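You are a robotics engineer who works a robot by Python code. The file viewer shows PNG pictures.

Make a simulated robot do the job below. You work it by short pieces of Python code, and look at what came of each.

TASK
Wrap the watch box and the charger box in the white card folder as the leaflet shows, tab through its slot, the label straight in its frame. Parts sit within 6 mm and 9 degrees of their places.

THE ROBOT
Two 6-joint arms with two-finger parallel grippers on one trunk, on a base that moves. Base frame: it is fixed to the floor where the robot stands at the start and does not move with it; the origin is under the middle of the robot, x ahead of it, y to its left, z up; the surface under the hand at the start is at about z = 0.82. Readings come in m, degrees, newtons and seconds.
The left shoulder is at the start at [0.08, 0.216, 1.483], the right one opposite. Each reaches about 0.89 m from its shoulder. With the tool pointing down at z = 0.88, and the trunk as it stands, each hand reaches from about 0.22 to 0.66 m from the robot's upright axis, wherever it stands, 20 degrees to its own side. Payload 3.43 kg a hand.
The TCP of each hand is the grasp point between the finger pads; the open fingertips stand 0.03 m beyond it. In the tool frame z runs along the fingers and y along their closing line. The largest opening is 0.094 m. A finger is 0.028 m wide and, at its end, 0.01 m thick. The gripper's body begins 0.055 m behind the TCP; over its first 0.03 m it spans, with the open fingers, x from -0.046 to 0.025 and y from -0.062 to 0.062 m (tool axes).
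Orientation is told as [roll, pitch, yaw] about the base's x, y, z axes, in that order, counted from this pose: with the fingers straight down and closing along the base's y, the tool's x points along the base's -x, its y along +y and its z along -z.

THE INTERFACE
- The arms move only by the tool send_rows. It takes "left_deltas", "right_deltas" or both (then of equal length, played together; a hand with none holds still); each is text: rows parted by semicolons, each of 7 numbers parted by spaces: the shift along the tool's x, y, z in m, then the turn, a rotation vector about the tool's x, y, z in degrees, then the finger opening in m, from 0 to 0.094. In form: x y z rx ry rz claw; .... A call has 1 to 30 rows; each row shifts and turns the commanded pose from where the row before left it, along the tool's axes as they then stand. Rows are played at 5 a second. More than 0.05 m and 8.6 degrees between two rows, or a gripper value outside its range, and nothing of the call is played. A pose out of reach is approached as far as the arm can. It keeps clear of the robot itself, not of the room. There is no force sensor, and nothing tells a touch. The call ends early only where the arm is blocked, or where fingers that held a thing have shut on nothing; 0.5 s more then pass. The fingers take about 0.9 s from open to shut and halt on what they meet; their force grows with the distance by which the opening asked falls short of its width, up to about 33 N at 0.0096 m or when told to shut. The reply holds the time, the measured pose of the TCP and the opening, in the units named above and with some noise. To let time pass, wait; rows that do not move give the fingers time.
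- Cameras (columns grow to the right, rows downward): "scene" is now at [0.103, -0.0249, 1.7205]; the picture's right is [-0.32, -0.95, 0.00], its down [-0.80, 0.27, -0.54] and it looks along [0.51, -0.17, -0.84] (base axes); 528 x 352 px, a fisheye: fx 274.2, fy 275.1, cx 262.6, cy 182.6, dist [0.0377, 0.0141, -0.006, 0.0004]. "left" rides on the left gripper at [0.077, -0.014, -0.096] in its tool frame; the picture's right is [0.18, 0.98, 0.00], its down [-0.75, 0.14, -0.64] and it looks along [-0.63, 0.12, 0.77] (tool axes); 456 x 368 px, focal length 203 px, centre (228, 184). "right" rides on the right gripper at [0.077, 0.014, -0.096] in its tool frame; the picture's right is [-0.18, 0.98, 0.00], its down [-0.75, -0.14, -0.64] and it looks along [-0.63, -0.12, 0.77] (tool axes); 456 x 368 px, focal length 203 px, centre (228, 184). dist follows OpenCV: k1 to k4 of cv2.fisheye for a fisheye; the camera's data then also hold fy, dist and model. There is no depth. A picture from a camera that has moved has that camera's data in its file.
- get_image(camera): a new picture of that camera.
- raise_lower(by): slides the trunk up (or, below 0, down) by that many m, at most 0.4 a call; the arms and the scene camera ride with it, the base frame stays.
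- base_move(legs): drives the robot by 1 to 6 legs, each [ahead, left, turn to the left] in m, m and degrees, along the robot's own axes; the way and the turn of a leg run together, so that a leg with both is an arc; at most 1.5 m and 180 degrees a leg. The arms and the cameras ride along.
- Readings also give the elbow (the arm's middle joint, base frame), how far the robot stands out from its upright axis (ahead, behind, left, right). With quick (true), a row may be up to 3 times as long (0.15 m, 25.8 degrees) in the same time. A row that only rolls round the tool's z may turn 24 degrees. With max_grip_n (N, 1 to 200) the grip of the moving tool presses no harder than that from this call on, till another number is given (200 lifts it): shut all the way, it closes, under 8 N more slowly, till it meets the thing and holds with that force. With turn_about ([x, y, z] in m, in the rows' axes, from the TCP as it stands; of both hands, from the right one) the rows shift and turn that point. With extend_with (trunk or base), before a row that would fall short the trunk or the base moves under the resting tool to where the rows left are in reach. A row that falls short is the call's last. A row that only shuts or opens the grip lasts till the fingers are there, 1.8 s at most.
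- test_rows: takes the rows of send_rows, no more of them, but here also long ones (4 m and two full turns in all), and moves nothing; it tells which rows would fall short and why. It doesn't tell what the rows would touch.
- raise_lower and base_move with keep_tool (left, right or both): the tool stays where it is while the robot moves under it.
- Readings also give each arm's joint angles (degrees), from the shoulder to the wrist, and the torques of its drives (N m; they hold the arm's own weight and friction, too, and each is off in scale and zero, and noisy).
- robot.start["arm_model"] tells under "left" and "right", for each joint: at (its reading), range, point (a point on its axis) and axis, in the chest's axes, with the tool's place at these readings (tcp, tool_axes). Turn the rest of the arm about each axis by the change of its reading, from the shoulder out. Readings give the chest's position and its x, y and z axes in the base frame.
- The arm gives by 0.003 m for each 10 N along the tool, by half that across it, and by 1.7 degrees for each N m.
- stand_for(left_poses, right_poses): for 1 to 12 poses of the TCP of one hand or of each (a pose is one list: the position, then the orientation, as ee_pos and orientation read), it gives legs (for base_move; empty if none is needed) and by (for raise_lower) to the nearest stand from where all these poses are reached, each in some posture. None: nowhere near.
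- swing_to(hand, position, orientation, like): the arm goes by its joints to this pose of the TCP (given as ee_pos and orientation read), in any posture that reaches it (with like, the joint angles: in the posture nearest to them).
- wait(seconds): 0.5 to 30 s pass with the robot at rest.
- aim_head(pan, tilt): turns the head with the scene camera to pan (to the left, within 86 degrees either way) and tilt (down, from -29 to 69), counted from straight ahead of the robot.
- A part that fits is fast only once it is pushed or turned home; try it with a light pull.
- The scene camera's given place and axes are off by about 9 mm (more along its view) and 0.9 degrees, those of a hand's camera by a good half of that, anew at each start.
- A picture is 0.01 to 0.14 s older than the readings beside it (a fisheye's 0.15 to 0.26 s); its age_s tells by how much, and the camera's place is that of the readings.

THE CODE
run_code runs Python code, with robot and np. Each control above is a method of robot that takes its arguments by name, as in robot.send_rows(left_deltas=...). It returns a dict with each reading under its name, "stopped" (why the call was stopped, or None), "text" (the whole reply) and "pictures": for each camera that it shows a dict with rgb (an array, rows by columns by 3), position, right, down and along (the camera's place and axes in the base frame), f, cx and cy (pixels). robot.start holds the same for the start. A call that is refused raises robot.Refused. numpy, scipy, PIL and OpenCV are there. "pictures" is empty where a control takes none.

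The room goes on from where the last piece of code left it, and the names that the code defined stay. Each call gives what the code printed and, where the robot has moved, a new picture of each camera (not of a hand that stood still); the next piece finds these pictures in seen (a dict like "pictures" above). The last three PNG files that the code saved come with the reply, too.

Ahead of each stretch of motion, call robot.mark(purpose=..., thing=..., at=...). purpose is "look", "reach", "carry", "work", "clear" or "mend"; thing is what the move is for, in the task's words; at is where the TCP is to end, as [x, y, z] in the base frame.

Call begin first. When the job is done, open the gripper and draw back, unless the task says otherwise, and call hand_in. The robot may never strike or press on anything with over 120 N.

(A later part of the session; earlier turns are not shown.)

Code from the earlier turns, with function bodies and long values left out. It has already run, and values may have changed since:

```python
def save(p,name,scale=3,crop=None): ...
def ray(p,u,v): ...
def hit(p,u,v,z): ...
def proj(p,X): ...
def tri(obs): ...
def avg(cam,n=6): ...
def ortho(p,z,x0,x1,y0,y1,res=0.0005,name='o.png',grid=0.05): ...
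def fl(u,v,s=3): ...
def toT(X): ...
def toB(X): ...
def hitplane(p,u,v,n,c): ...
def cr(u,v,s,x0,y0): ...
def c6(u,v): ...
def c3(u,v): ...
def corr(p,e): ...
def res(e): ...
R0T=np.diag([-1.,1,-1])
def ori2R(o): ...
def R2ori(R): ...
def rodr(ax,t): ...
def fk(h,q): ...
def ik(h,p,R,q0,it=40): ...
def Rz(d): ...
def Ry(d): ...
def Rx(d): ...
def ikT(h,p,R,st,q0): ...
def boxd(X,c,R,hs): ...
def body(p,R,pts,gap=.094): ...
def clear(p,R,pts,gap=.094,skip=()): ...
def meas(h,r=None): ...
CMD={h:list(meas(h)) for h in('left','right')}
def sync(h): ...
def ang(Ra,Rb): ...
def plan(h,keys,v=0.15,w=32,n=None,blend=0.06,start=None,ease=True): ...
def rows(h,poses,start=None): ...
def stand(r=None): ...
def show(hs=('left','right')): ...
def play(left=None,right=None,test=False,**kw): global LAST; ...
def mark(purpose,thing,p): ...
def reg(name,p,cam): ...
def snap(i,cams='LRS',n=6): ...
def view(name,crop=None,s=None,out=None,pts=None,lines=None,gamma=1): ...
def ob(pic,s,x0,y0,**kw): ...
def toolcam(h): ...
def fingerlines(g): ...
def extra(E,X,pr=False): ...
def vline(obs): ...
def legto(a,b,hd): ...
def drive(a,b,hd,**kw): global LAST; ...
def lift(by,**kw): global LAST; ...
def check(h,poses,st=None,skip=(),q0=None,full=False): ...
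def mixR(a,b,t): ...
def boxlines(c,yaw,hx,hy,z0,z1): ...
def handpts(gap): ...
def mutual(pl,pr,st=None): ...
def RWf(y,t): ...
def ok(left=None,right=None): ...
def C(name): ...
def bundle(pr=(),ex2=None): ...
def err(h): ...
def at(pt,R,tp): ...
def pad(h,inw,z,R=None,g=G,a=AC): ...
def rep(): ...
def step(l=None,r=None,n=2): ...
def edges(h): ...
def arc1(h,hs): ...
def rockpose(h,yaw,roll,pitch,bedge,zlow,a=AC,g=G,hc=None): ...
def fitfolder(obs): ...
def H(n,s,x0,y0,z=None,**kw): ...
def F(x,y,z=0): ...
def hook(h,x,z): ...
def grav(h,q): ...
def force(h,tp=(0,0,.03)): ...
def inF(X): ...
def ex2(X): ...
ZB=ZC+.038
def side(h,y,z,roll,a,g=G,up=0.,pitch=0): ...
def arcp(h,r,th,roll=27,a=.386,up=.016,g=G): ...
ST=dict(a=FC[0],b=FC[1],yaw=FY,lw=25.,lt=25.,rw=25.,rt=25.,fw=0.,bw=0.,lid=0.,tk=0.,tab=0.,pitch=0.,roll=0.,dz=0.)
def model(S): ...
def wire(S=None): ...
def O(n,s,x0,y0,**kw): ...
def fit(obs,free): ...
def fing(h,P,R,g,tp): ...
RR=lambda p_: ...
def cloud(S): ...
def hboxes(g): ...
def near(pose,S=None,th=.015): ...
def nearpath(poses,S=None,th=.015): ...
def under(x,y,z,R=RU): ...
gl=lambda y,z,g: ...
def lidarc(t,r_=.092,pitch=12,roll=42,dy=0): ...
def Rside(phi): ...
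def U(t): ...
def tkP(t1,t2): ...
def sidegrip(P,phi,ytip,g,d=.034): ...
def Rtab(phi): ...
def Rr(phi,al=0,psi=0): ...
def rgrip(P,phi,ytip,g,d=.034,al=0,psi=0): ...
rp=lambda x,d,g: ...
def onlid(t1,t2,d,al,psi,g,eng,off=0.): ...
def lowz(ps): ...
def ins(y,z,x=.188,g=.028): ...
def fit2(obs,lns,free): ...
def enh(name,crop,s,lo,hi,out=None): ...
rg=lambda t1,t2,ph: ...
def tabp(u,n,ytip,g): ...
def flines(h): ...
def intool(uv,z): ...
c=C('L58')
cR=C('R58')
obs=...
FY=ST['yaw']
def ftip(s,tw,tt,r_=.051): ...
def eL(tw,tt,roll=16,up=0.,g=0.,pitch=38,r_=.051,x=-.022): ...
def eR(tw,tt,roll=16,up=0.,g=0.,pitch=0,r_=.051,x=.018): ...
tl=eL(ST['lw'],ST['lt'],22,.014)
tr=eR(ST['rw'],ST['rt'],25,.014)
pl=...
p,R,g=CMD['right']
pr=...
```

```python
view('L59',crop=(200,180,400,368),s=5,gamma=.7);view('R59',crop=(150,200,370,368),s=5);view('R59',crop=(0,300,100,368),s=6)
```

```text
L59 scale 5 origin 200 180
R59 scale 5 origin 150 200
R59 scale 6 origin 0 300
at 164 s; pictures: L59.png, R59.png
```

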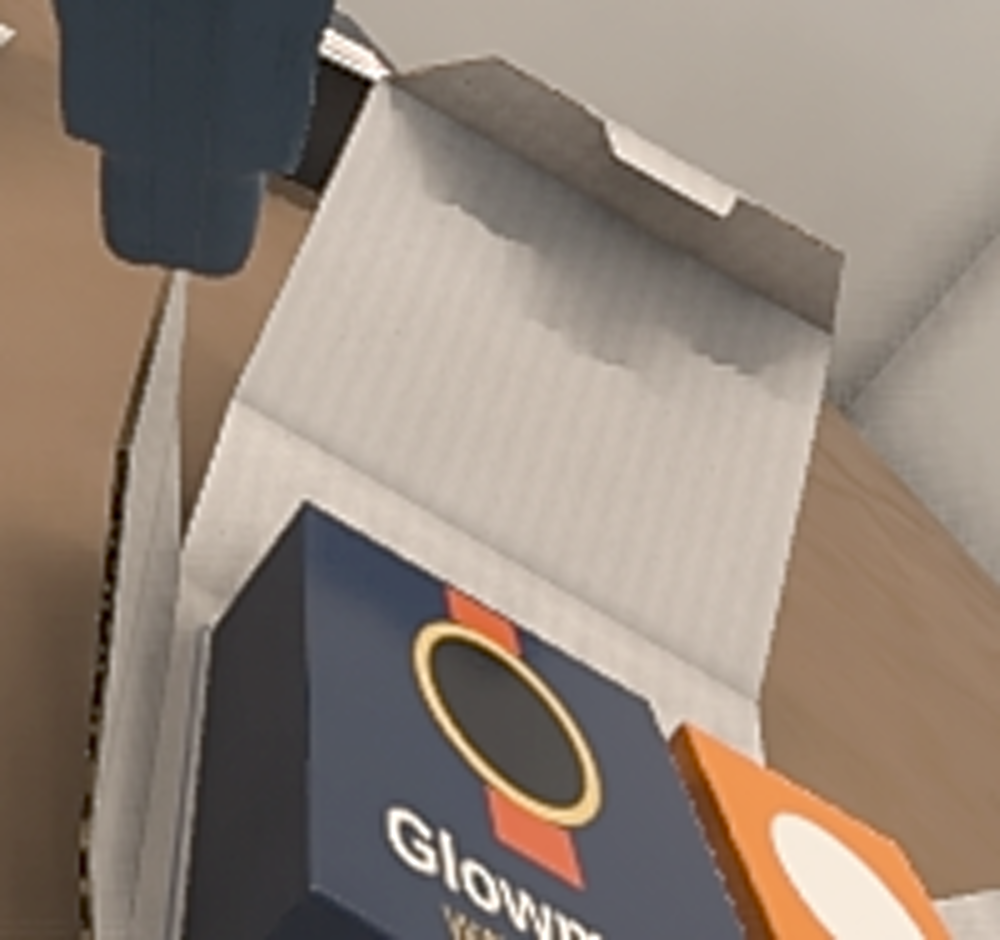

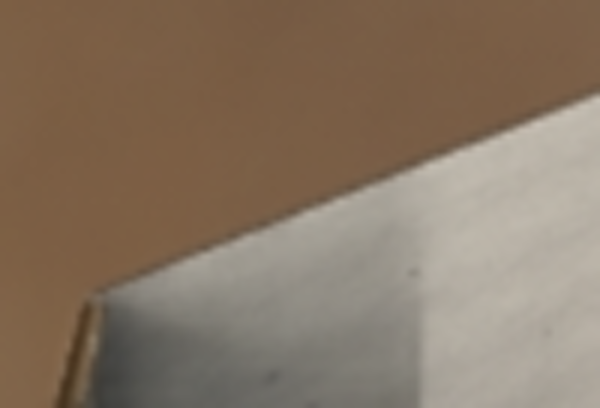

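```python
ST.update(bw=25,lid=22,tk=80)
obs=O('L59',5,200,180,lidL=(388,79),tkL=(497,56),tabL0=(603,120),tabL=(613,155),tabR=(727,217),tabR0=(739,196),tkR=(844,256),lidR=(835,334),bwL=(235,397),bwR=(758,700),bBL=(182,585),ltB=(178,271),ltF=(122,452))+O('R59',2,0,0,rtB=(408,466),rtF=(601,433),rwB=(403,515),bBR=(412,556),bwR=(327,580),lidR=(34,698),bFR=(581,520),fR=(652,507),sl2=(640,613),sl3=(631,616),sl1=(665,713),sl4=(655,715))+O('S59',7,160,170,fL=(324,855),fR=(662,748),ltB=(122,538),rtF=(720,551),lidL=(148,270),lidR=(478,172))
fit2(obs,O('L59',5,200,180,ltF_lwF=(88,880)),'a b yaw fw bw lid tk tab lw lt rw rt');FC=np.array([ST['a'],ST['b']]);FY=ST['yaw']
for k,X in H('L59',5,200,180,z=ZB,wBL=(306,500),wFL=(311,887),wBR=(648,700),cBL=(686,722),cBR=(895,845))+H('L59',5,200,180,wBLb=(214,625),frBL=(204,625))+H('R59',2,0,0,z=ZB,cBR=(434,581),cFR=(592,549),cFL=(620,665),cBL=(451,706)): print(k,inF(X).round(4))
view('L59',crop=(200,180,400,368),s=5,gamma=.7,lines=wire());view('R59',crop=(150,200,370,368),s=5,lines=wire())
P=model(ST)
for h,a_,b_ in(('left','ltF','ltB'),('right','rtF','rtB')):
    p,R,g=meas(h);print(h,((P[a_]-p)@R).round(4),((P[b_]-p)@R).round(4))
```

```text
{'a': 0.4733, 'b': -0.4795, 'yaw': 0.0, 'fw': -0.2, 'bw': 26.1, 'lid': 26.6, 'tk': 69.6, 'tab': 90.5, 'lw': 63.1, 'lt': 1.1, 'rw': 55.3, 'rt': 10.3}
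{'L59lidL': 2.1, 'L59tkL': 0.4, 'L59tabL0': 0.8, 'L59tabL': 0.5, 'L59tabR': 0.3, 'L59tabR0': 0.5, 'L59tkR': 1.1, 'L59lidR': 0.3, 'L59bwL': 1.8, 'L59bwR': 2.1, 'L59bBL': 2.6, 'L59ltB': 14.5, 'L59ltF': 0.6, 'R59rtB': 0.8, 'R59rtF': 1.8, 'R59rwB': 0.5, 'R59bBR': 0.5, 'R59bwR': 0.5, 'R59lidR': 2.4, 'R59bFR': 0.8, 'R59fR': 0.5, 'R59sl2': 0.2, 'R59sl3': 0.7, 'R59sl1': 0.6, 'R59sl4': 0.3, 'S59fL': 0.2, 'S59fR': 0.8, 'S59ltB': 0.4, 'S59rtF': 0.7, 'S59lidL': 0.3, 'S59lidR': 0.3} [-0.]
wBL [0.0445 0.0654 0.038 ]
wFL [-0.0354  0.066   0.038 ]
wBR [ 0.0445 -0.0164  0.038 ]
cBL [ 0.0445 -0.0254  0.038 ]
cBR [ 0.0442 -0.0742  0.038 ]
wBLb [0.0443 0.0662 0.    ]
frBL [0.0427 0.0686 0.    ]
cBR [ 0.0392 -0.071   0.038 ]
cFR [-0.0398 -0.0703  0.038 ]
cFL [-0.0397 -0.0197  0.038 ]
cBL [ 0.0399 -0.0201  0.038 ]
L59 scale 5 origin 200 180
R59 scale 5 origin 150 200
left [0.0392 0.0018 0.0279] [-0.0261  0.0019  0.0785]
right [-0.0009 -0.0583  0.0447] [-0.0005  0.0243  0.0447]
at 164 s; pictures: L59.png, R59.png
```

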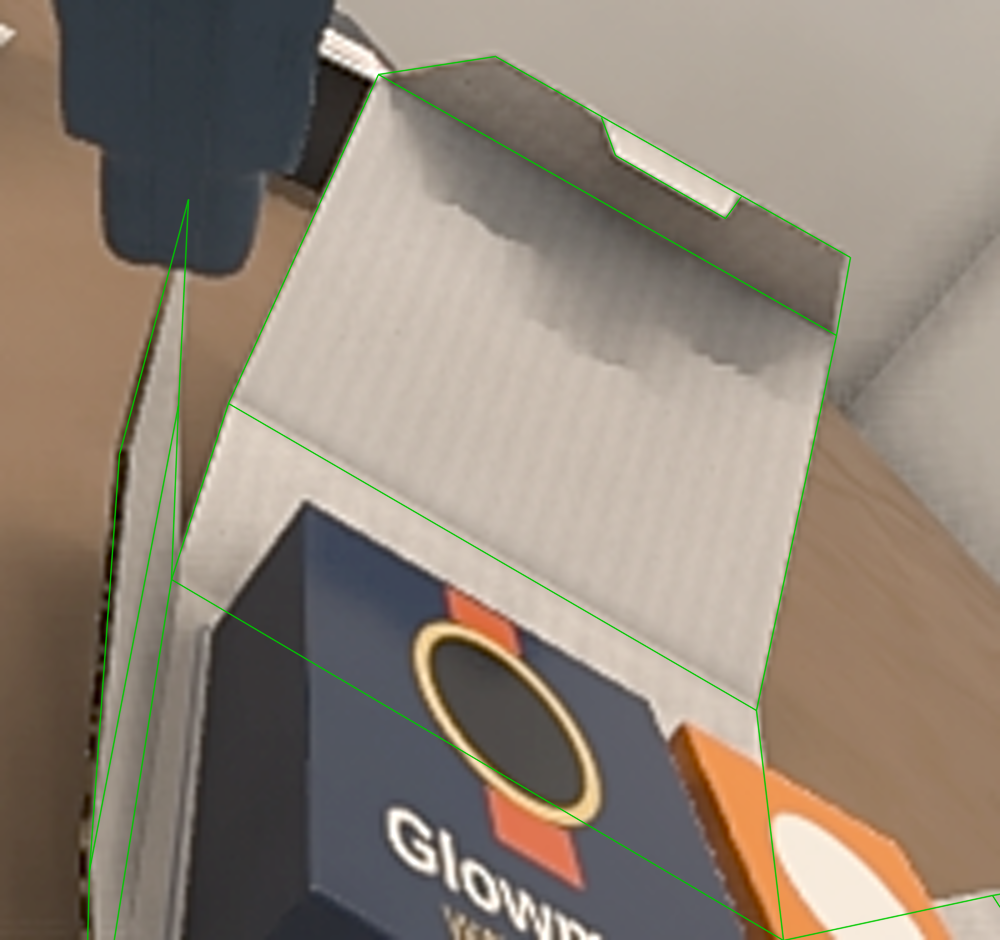

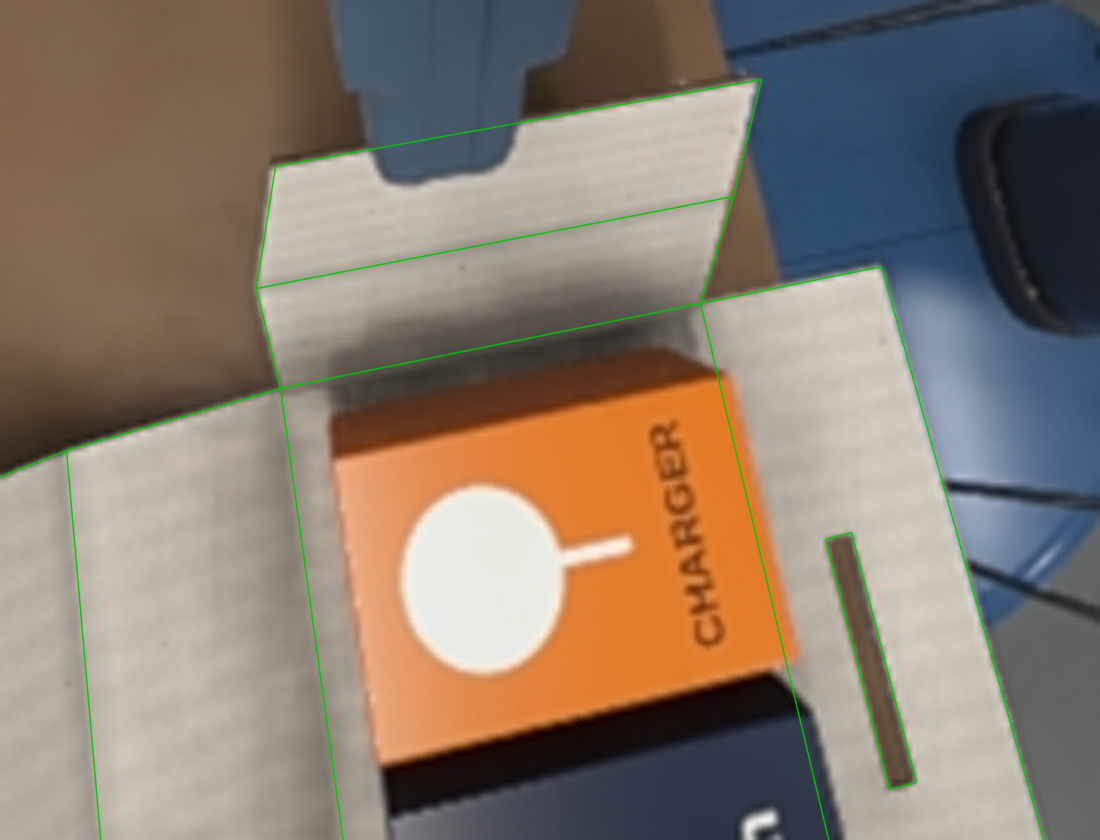

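```python
pl=plan('left',[eL(63,2,22)],n=3,ease=False);pr=plan('right',[eR(55.3,10.3,24)],n=3,ease=False)
pl+=plan('left',[eL(61,20,21),eL(60,35,20),eL(60,50,19),eL(61,62,18),eL(62,72,17)],n=11,start=pl[-1],blend=.02)
pr+=plan('right',[eR(56,24,23),eR(57,37,22),eR(58,50,20),eR(60,62,19),eR(62,72,17)],n=11,start=pr[-1],blend=.02)
check('left',pl);check('right',pr);mutual(pl,pr);S1={**ST,'lw':62,'lt':72,'rw':62,'rt':72};nearpath(pl[-1:],S1,.03);nearpath(pr[-1:],S1,.03)
if ok(pl,pr):
    mark('work','side flaps of the white card folder',pr[-1][0]);play(pl,pr);rep();ST.update(S1);snap(60)
    view('L60',s=2,gamma=.8,lines=wire());view('R60',s=2,gamma=.8,lines=wire());view('S60',crop=(160,170,300,300),s=7,gamma=.8,lines=wire())
```

```text
left end q [-28. -25.   0. 118.  -6. -52.  35.] margin 24.2 ikerr 0.0001 dq 3 {'table': 0.072}
right end q [-14.   1.   0. 103.  17. -99. 108.] margin 11.3 ikerr 0.0001 dq 2 {'table': 0.072}
between arms 0.07 at 13 of 14
near 1 {'tip+/lt': (1, 0), 'fin+/lt': (14, 0), 'tip-/lt': (1, 0), 'fin-/lt': (14, 0)}
near 1 {'tip+/rt': (0, 0), 'fin+/rt': (20, 0), 'tip-/rt': (0, 0), 'fin-/rt': (20, 0)}
every row is in reach
left T [ 0.4425 -0.408   0.9257] [-21.8 -36.1  13.5] gap 0.0 err mm [-1.2 -0.4  0.1] deg 0.5 q [-27.4, -25.6, 0.0, 118.7, -5.4, -52.0, 35.2] tau [0.44, 0.98, 0.89, 6.45, 0.05, 0.5, -0.03]
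right T [ 0.4906 -0.5502  0.9257] [ -0.2  16.9 -89.9] gap 0.0 err mm [-0.7  1.1  0.9] deg 0.3 q [-14.4, 0.9, 0.0, 103.2, 16.8, -99.4, 107.9] tau [0.04, 9.55, -0.18, 6.81, 0.44, 0.17, -0.15]
stand [ 0.063 -0.485  0.142  1.443] t 166.7 stopped None
left pad [ 0.4611 -0.415   0.9032] push [ 0.8 -0.2 -2.2]
right pad [ 0.4905 -0.5415  0.897 ] push [-0.4 -0.4  1.6]
L60 scale 2 origin 0 0
R60 scale 2 origin 0 0
S60 scale 7 origin 160 170
at 167 s; pictures: scene, right, left, L60.png, R60.png, S60.png
```

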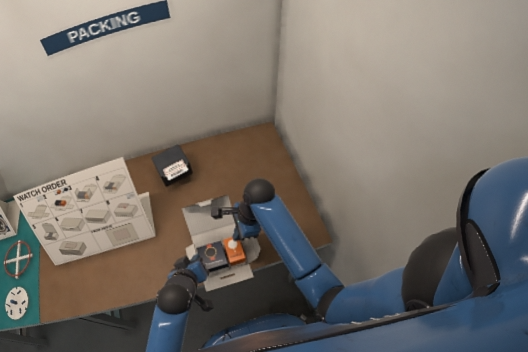

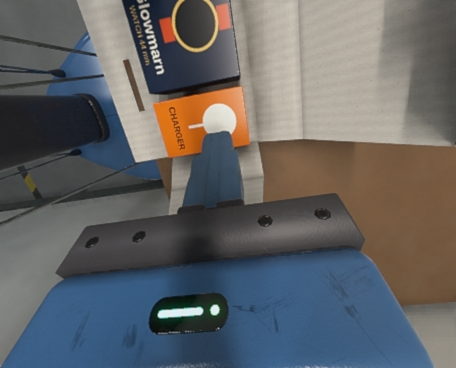

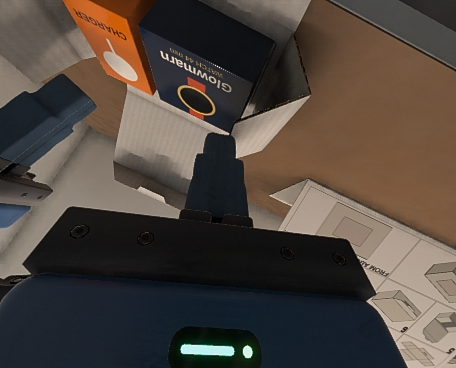

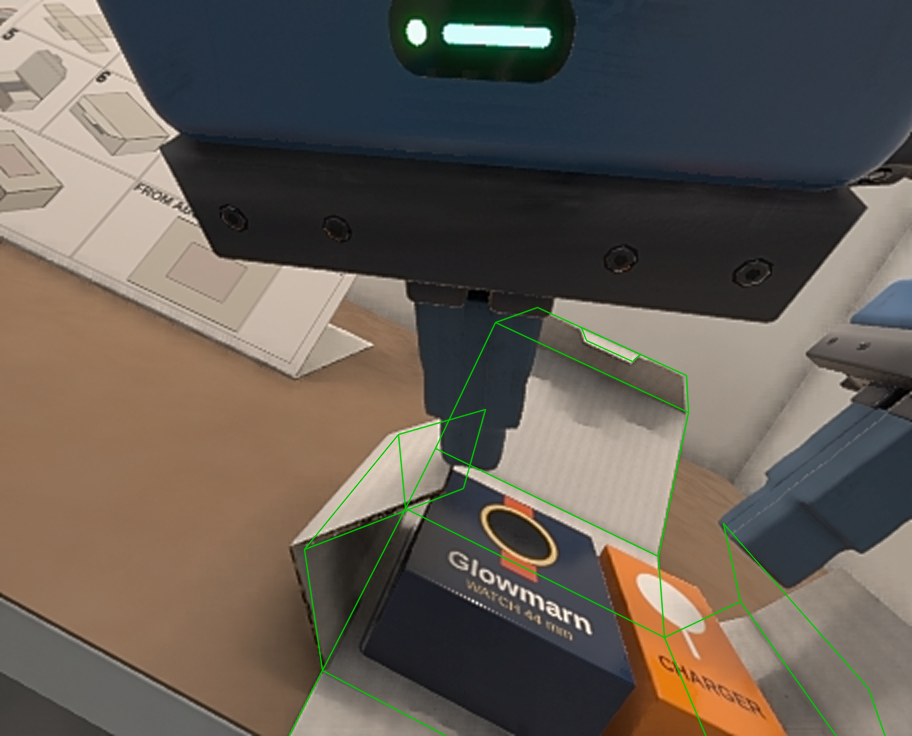

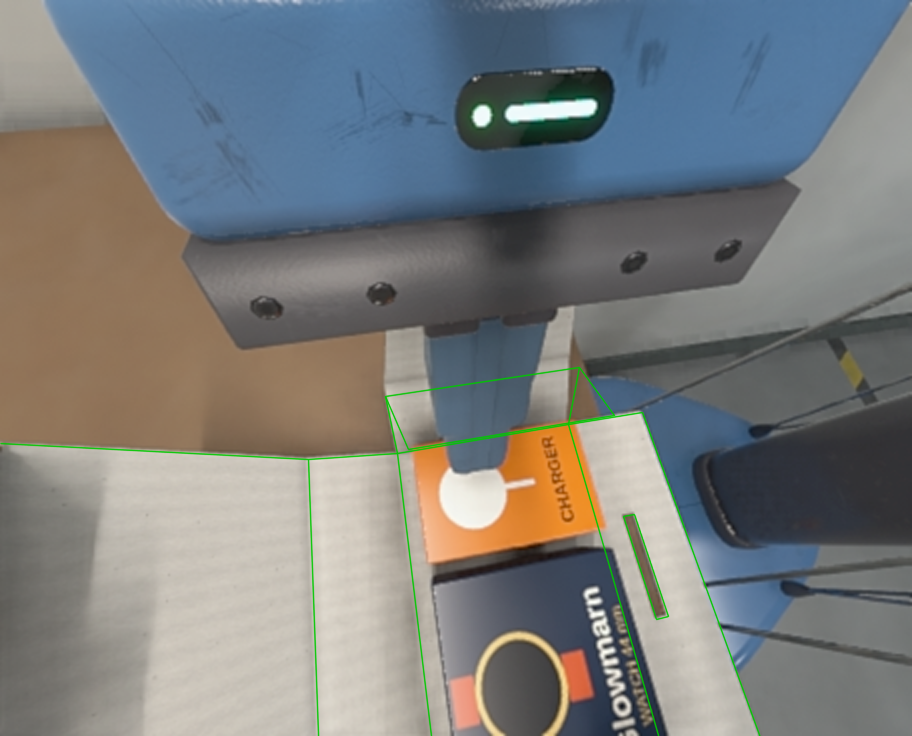

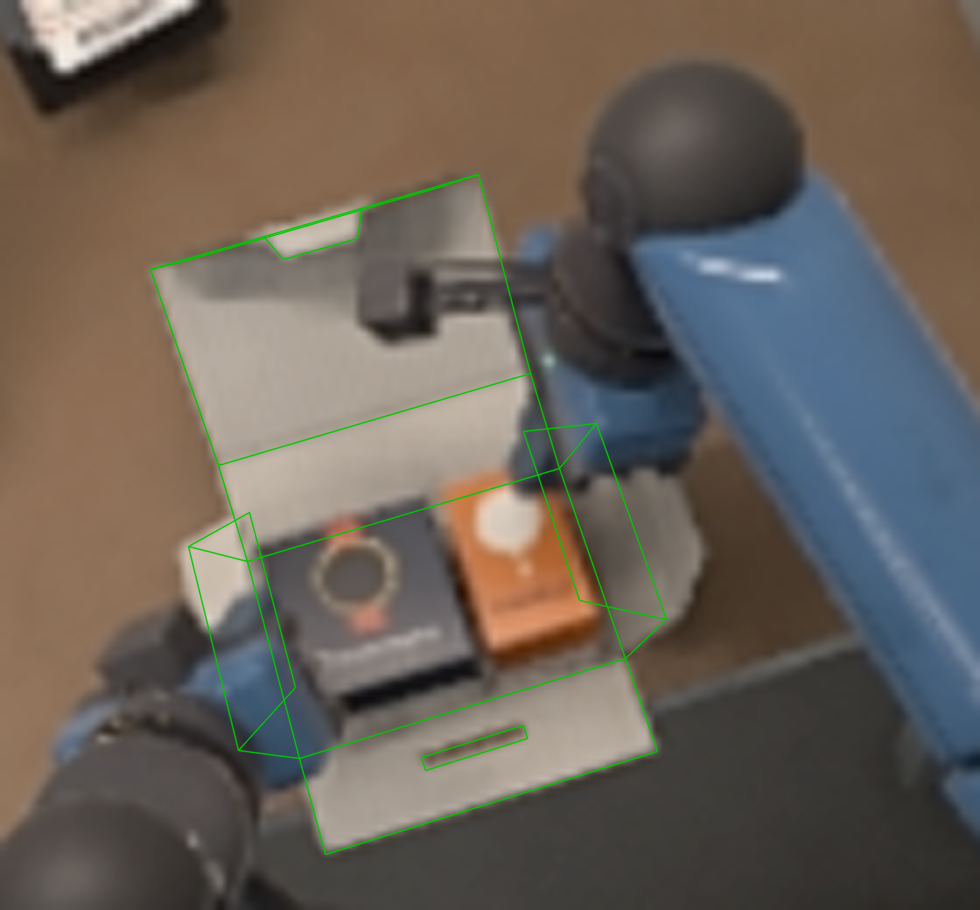

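```python
view('L60',crop=(320,190,456,368),s=5,gamma=.6,out='a.png');view('L60',crop=(130,190,270,350),s=6,gamma=.6,out='b.png');view('R60',crop=(170,135,340,260),s=6)
```

```text
L60 scale 5 origin 320 190
L60 scale 6 origin 130 190
R60 scale 6 origin 170 135
at 167 s; pictures: a.png, b.png, R60.png
```

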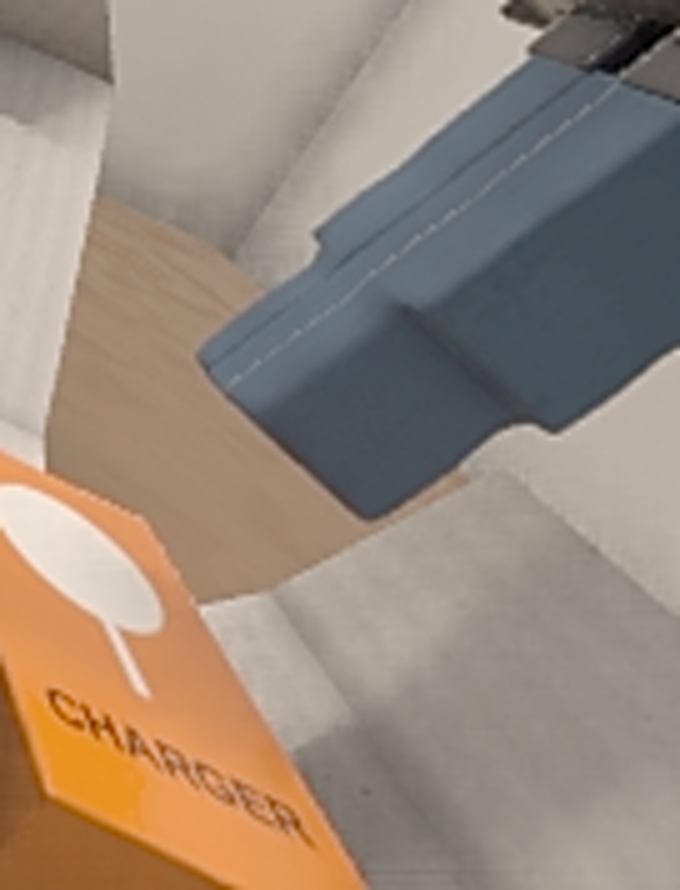

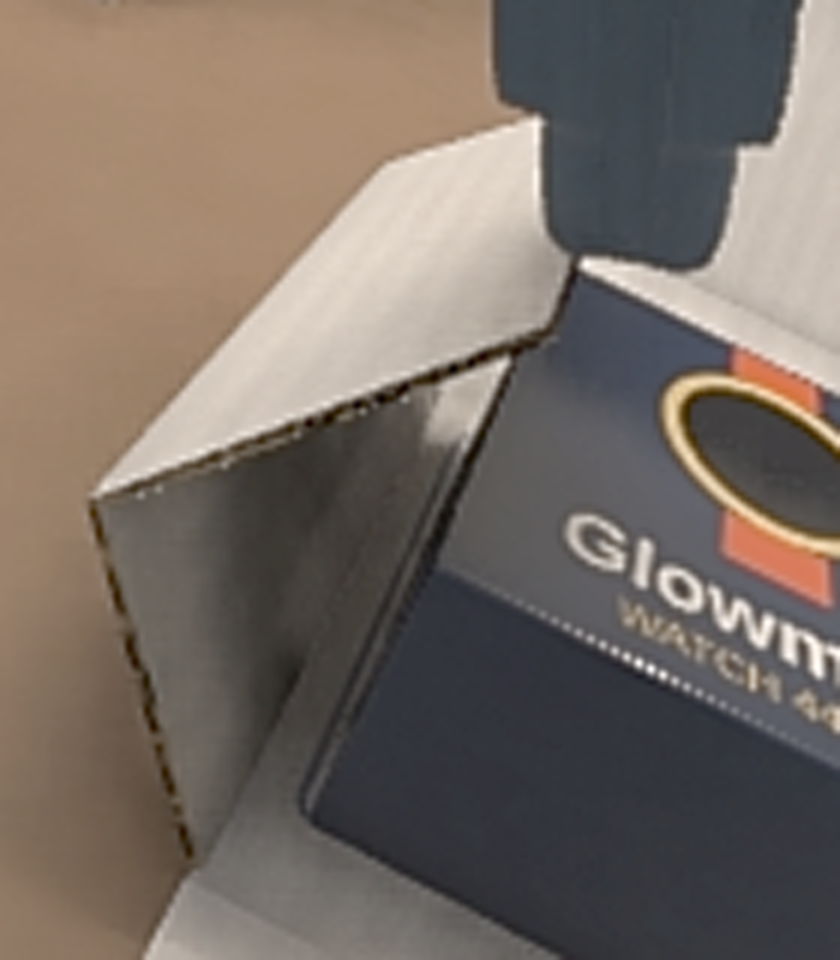

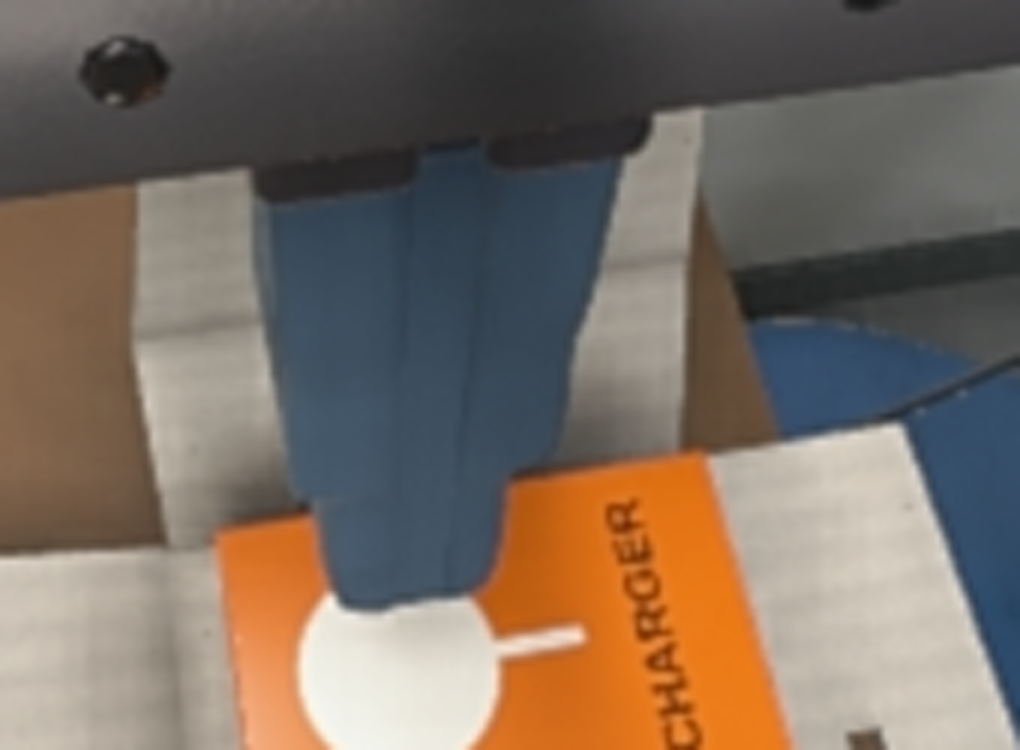

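```python
ST.update(rw=55,rt=25)
obs=O('L60',5,320,190,rwB=(272,591),rtB=(503,462))+O('L60',6,130,190,lwF=(92,497),lwB=(385,165),ltF=(550,332))+O('R60',6,170,135,rwB=(133,340),rwF=(690,256))+O('S60',7,160,170,rtF=(706,552))
fit2(obs,[],'lw lt rw rt')
P=model(ST)
for h,a_,b_ in(('left','ltF','ltB'),('right','rtF','rtB')):
    p,R,g=meas(h);print(h,((P[a_]-p)@R).round(4),((P[b_]-p)@R).round(4),inF(P[a_]).round(4))
view('L60',crop=(130,180,456,368),s=4,gamma=.6,lines=wire()+flines('right'))
```

```text
{'lw': 54.7, 'lt': 79.6, 'rw': 47.3, 'rt': 31.0}
{'L60rwB': 1.1, 'L60rtB': 0.5, 'L60lwF': 2.4, 'L60lwB': 0.2, 'L60ltF': 1.0, 'R60rwB': 0.4, 'R60rwF': 0.8, 'S60rtF': 0.8} []
left [0.0283 0.0061 0.0189] [-0.0366  0.0058  0.07  ] [-0.0413  0.0676  0.072 ]
right [-0.0516 -0.0586  0.0083] [-0.0518  0.024   0.008 ] [-0.0413 -0.1178  0.0819]
L60 scale 4 origin 130 180
at 167 s; pictures: L60.png
```

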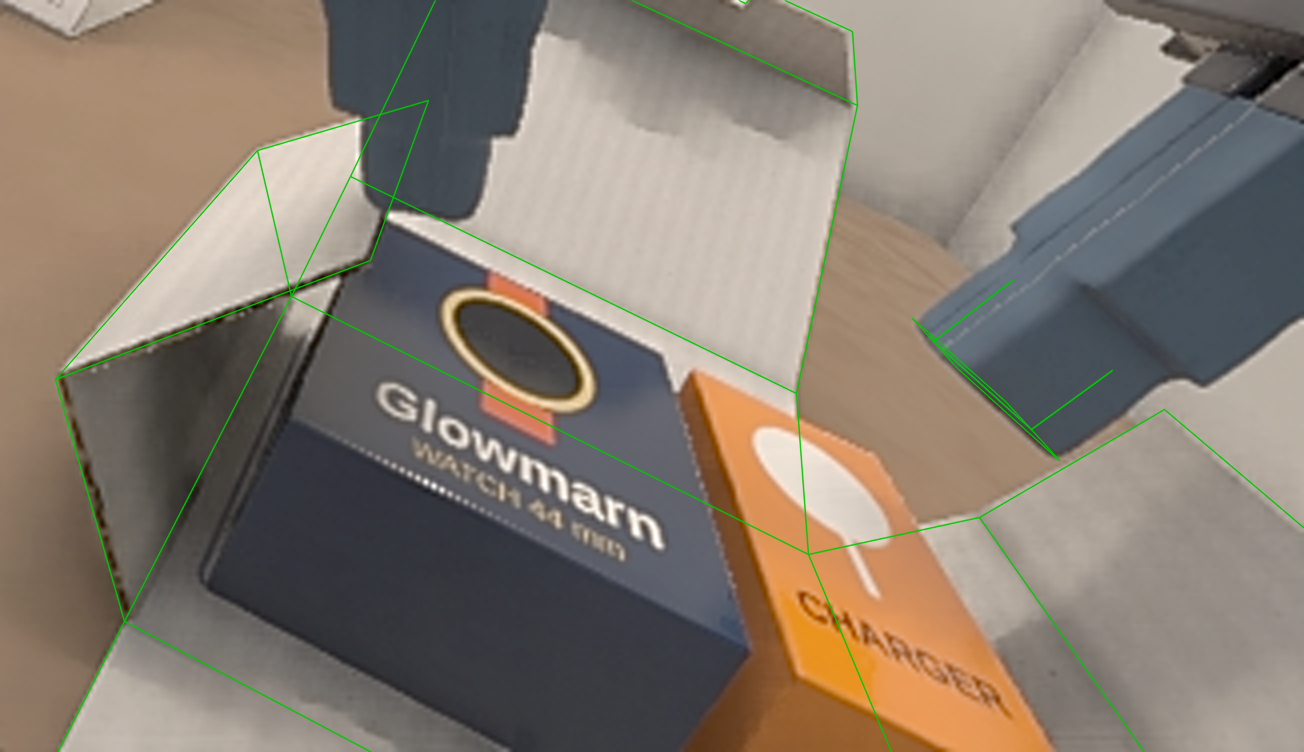

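```python
def eL(tw,tt,roll=16,up=0.,g=0.,pitch=38,r_=.051,x=-.022,off=0.):
    R=Rz(FY)@Rx(-roll)@Ry(-pitch)@R0T;y,z=ftip(1,tw,tt,r_);n=Rx(-roll)@[0,0,1.]
    return (at(F(*(np.array([x,y,z])+up*n)),R,[.013,-off,.029]),R,g)
def eR(tw,tt,roll=16,up=0.,g=0.,pitch=0,r_=.051,x=.018,off=0.):
    R=Rz(FY)@Rx(roll)@Ry(-pitch)@Rz(-90)@R0T;y,z=ftip(-1,tw,tt,r_);n=Rx(roll)@[0,0,1.]
    return (at(F(*(np.array([x,y,z])+up*n)),R,[off,0,.03]),R,g)
t0=eR(47.3,31,34,.013,off=.004);Rm=eR(47,31,24)[1]
pr=plan('right',[(at(F(.018,-.092,.102),Rm,[0,0,.03]),Rm,0.),(t0[0]+[0,.006,.006],t0[1],0.),t0],v=.07,blend=.05)
n1=len(pr)
pr+=plan('right',[eR(47.3,31,34,-.002,off=.004)],n=3,ease=False,start=pr[-1])
pr+=plan('right',[eR(50,46,33,-.001,off=.004),eR(54,61,32,-.001,off=.004),eR(58,76,31,-.001,off=.004)],n=8,start=pr[-1],blend=.02)
pl=[tuple(CMD['left'])]*(n1+2)+plan('left',[eL(55,80,30,off=-.006),eL(57,78,38,off=.003)],n=9,blend=.02)
check('left',pl);check('right',pr);mutual(pl,pr);nearpath(pr[:n1],None,.02)
if ok(pl,pr):
    mark('mend','side flaps of the white card folder',pr[-1][0]);play(pl,pr);rep();ST.update(lw=57,lt=78,rw=58,rt=76);snap(61)
    view('L61',s=2,gamma=.7,lines=wire());view('R61',s=2,gamma=.8,lines=wire());view('S61',crop=(160,170,300,300),s=7,gamma=.8,lines=wire())
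```

```text
left end q [ -8. -28.   0. 113.  35. -44.   5.] margin 28.6 ikerr 0.0 dq 6 {'table': 0.066}
right end q [ -5.  -1.   0. 100.  31. -95.  99.] margin 11.9 ikerr 0.0001 dq 4 {'table': 0.064}
between arms 0.075 at 0 of 19
near 8 {'tip+/rt': (11, 4), 'tip-/rt': (11, 4)}
every row is in reach
left T [ 0.4437 -0.3919  0.9177] [-45.2 -28.9  25.9] gap 0.0 err mm [0.  0.6 1.7] deg 0.4 q [-7.5, -28.1, 0.0, 113.6, 35.8, -43.9, 4.3] tau [0.04, -0.6, 0.64, 6.7, 0.44, 0.53, -0.01]
right T [ 0.4894 -0.5652  0.9185] [ -0.3  31.4 -90.1] gap 0.0 err mm [-2.  -1.7  1.1] deg 0.5 q [-4.8, -1.3, 0.0, 100.4, 31.4, -95.3, 99.0] tau [-0.35, 9.13, 0.33, 5.98, 0.53, 0.32, -0.07]
stand [ 0.062 -0.485  0.142  1.443] t 170.8 stopped None
left pad [ 0.4622 -0.4066  0.8992] push [ 0.8 -0.7 -1.8]
right pad [ 0.4892 -0.5495  0.8929] push [ 0.5  0.4 -1.4]
L61 scale 2 origin 0 0
R61 scale 2 origin 0 0
S61 scale 7 origin 160 170
at 171 s; pictures: scene, right, left, L61.png, R61.png, S61.png
```

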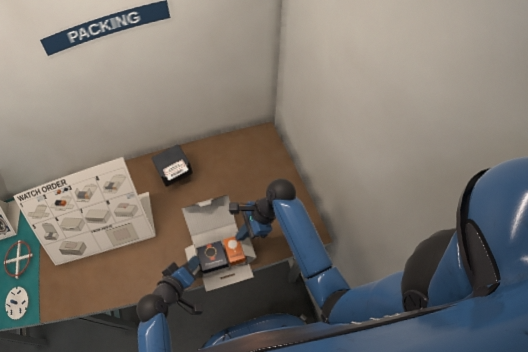

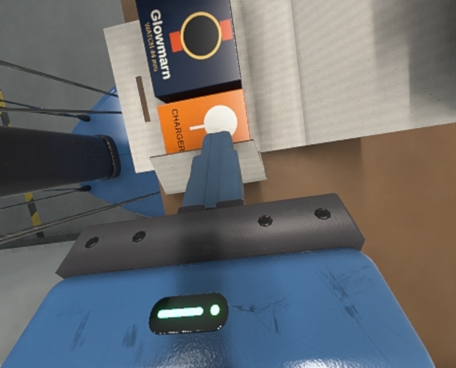

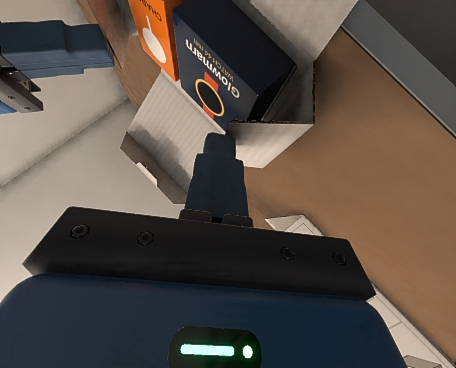

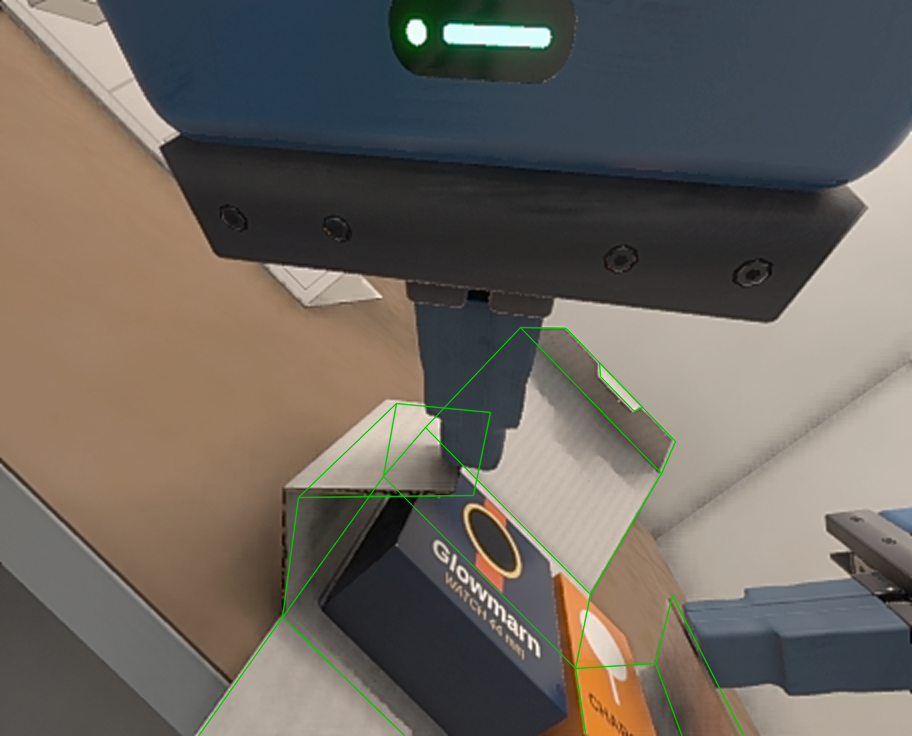

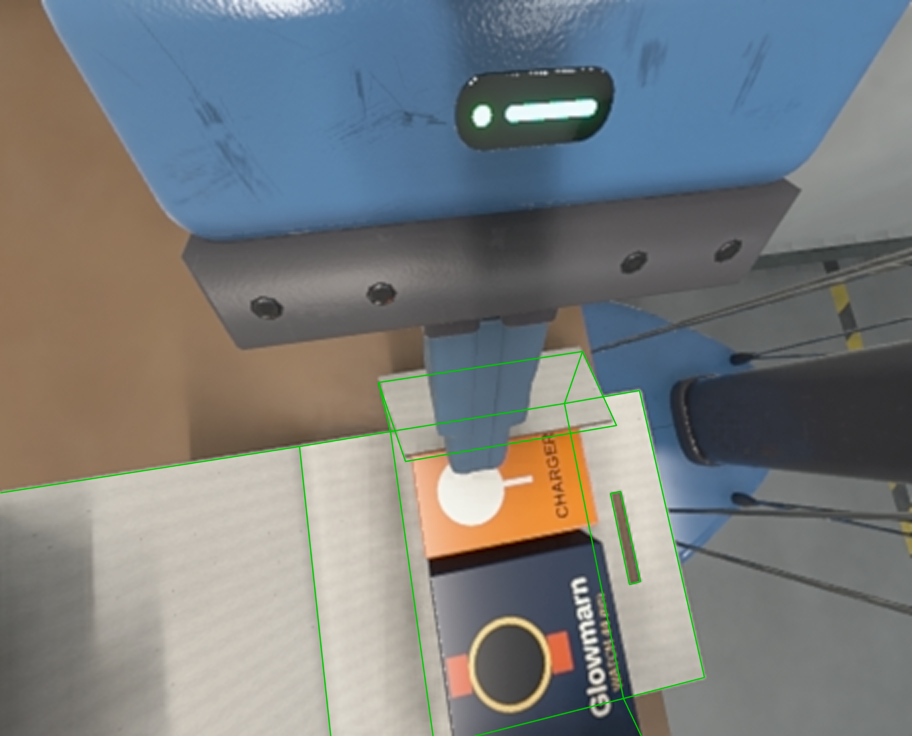

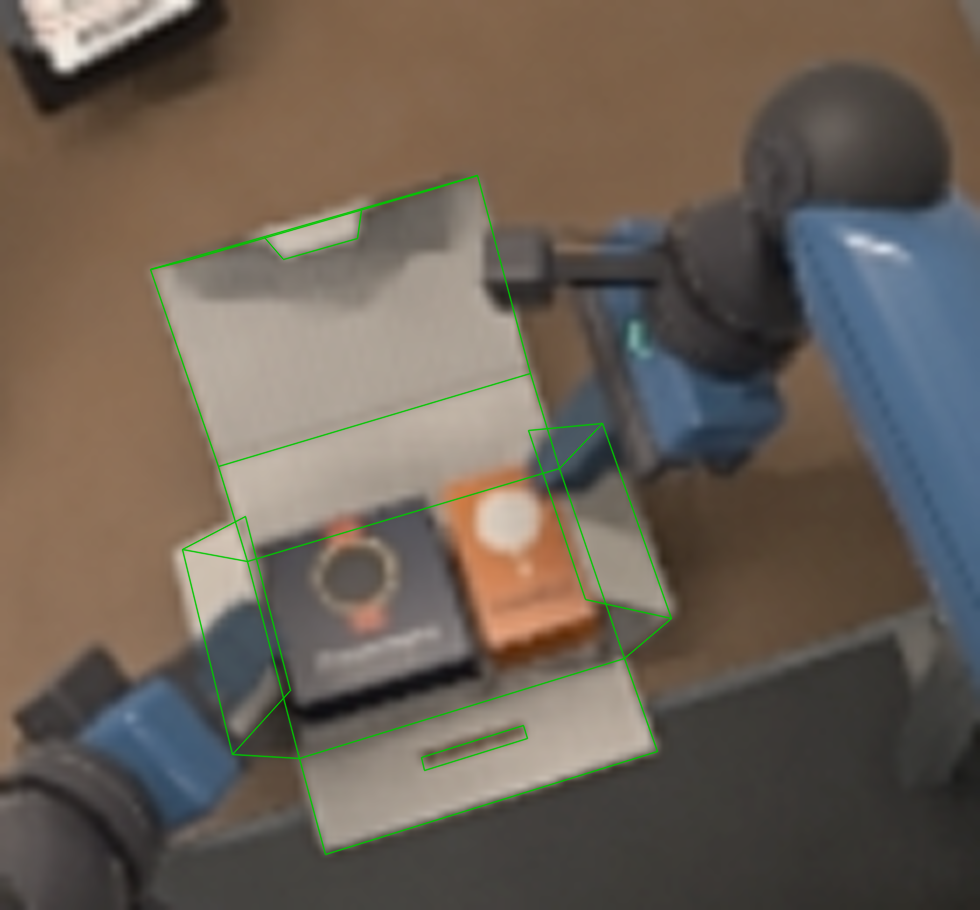

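```python
pl=plan('left',[eL(64,82,28,off=-.004),eL(77,85,16,off=-.004),eL(89,88.5,5,off=-.004)],n=11,blend=.03)
pr=plan('right',[eR(67,82,23,off=.002),eR(79,86,15,off=.002),eR(90,90,8,off=.002)],n=11,blend=.03)
check('left',pl);check('right',pr);mutual(pl,pr)
if ok(pl,pr):
    mark('work','side flaps of the white card folder',pr[-1][0]);play(pl,pr);rep();ST.update(lw=89,lt=88.5,rw=90,rt=92);snap(62)
    view('L62',crop=(100,140,456,368),s=3,gamma=.7,lines=wire());view('R62',s=2,gamma=.8,lines=wire());view('L62',crop=(130,190,380,368),s=5,gamma=.6,out='a.png')
```

```text
left end q [-44. -18.   0. 109. -25. -62.  52.] margin 31.5 ikerr 0.0 dq 9 {'table': 0.045}
right end q [-24.   4.   0.  95.   7. -96. 115.] margin 19.5 ikerr 0.0001 dq 3 {'table': 0.042}
between arms 0.012 at 10 of 11
every row is in reach
left T [ 0.4425 -0.4524  0.9004] [ -6.9 -38.1   4.4] gap 0.0 err mm [-1.2  0.6  2.6] deg 0.5 q [-44.1, -18.1, 0.0, 110.1, -25.3, -62.0, 52.0] tau [1.06, 3.24, 0.53, 6.66, -0.1, 0.59, -0.13]
right T [ 0.4894 -0.5118  0.8959] [  0.1   7.8 -90.2] gap 0.0 err mm [-2.   0.9  2. ] deg 0.3 q [-24.8, 4.2, 0.0, 95.2, 7.0, -96.0, 115.9] tau [-0.89, 9.5, -0.11, 5.01, 0.05, 0.33, -0.05]
stand [ 0.061 -0.486  0.142  1.443] t 173.4 stopped None
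left pad [ 0.4611 -0.4546  0.877 ] push [ 1.  -0.7 -1.8]
right pad [ 0.4895 -0.5077  0.8662] push [ 0.7  0.6 -4.7]
L62 scale 3 origin 100 140
R62 scale 2 origin 0 0
L62 scale 5 origin 130 190
at 174 s; pictures: scene, right, left, L62.png, R62.png, a.png
```

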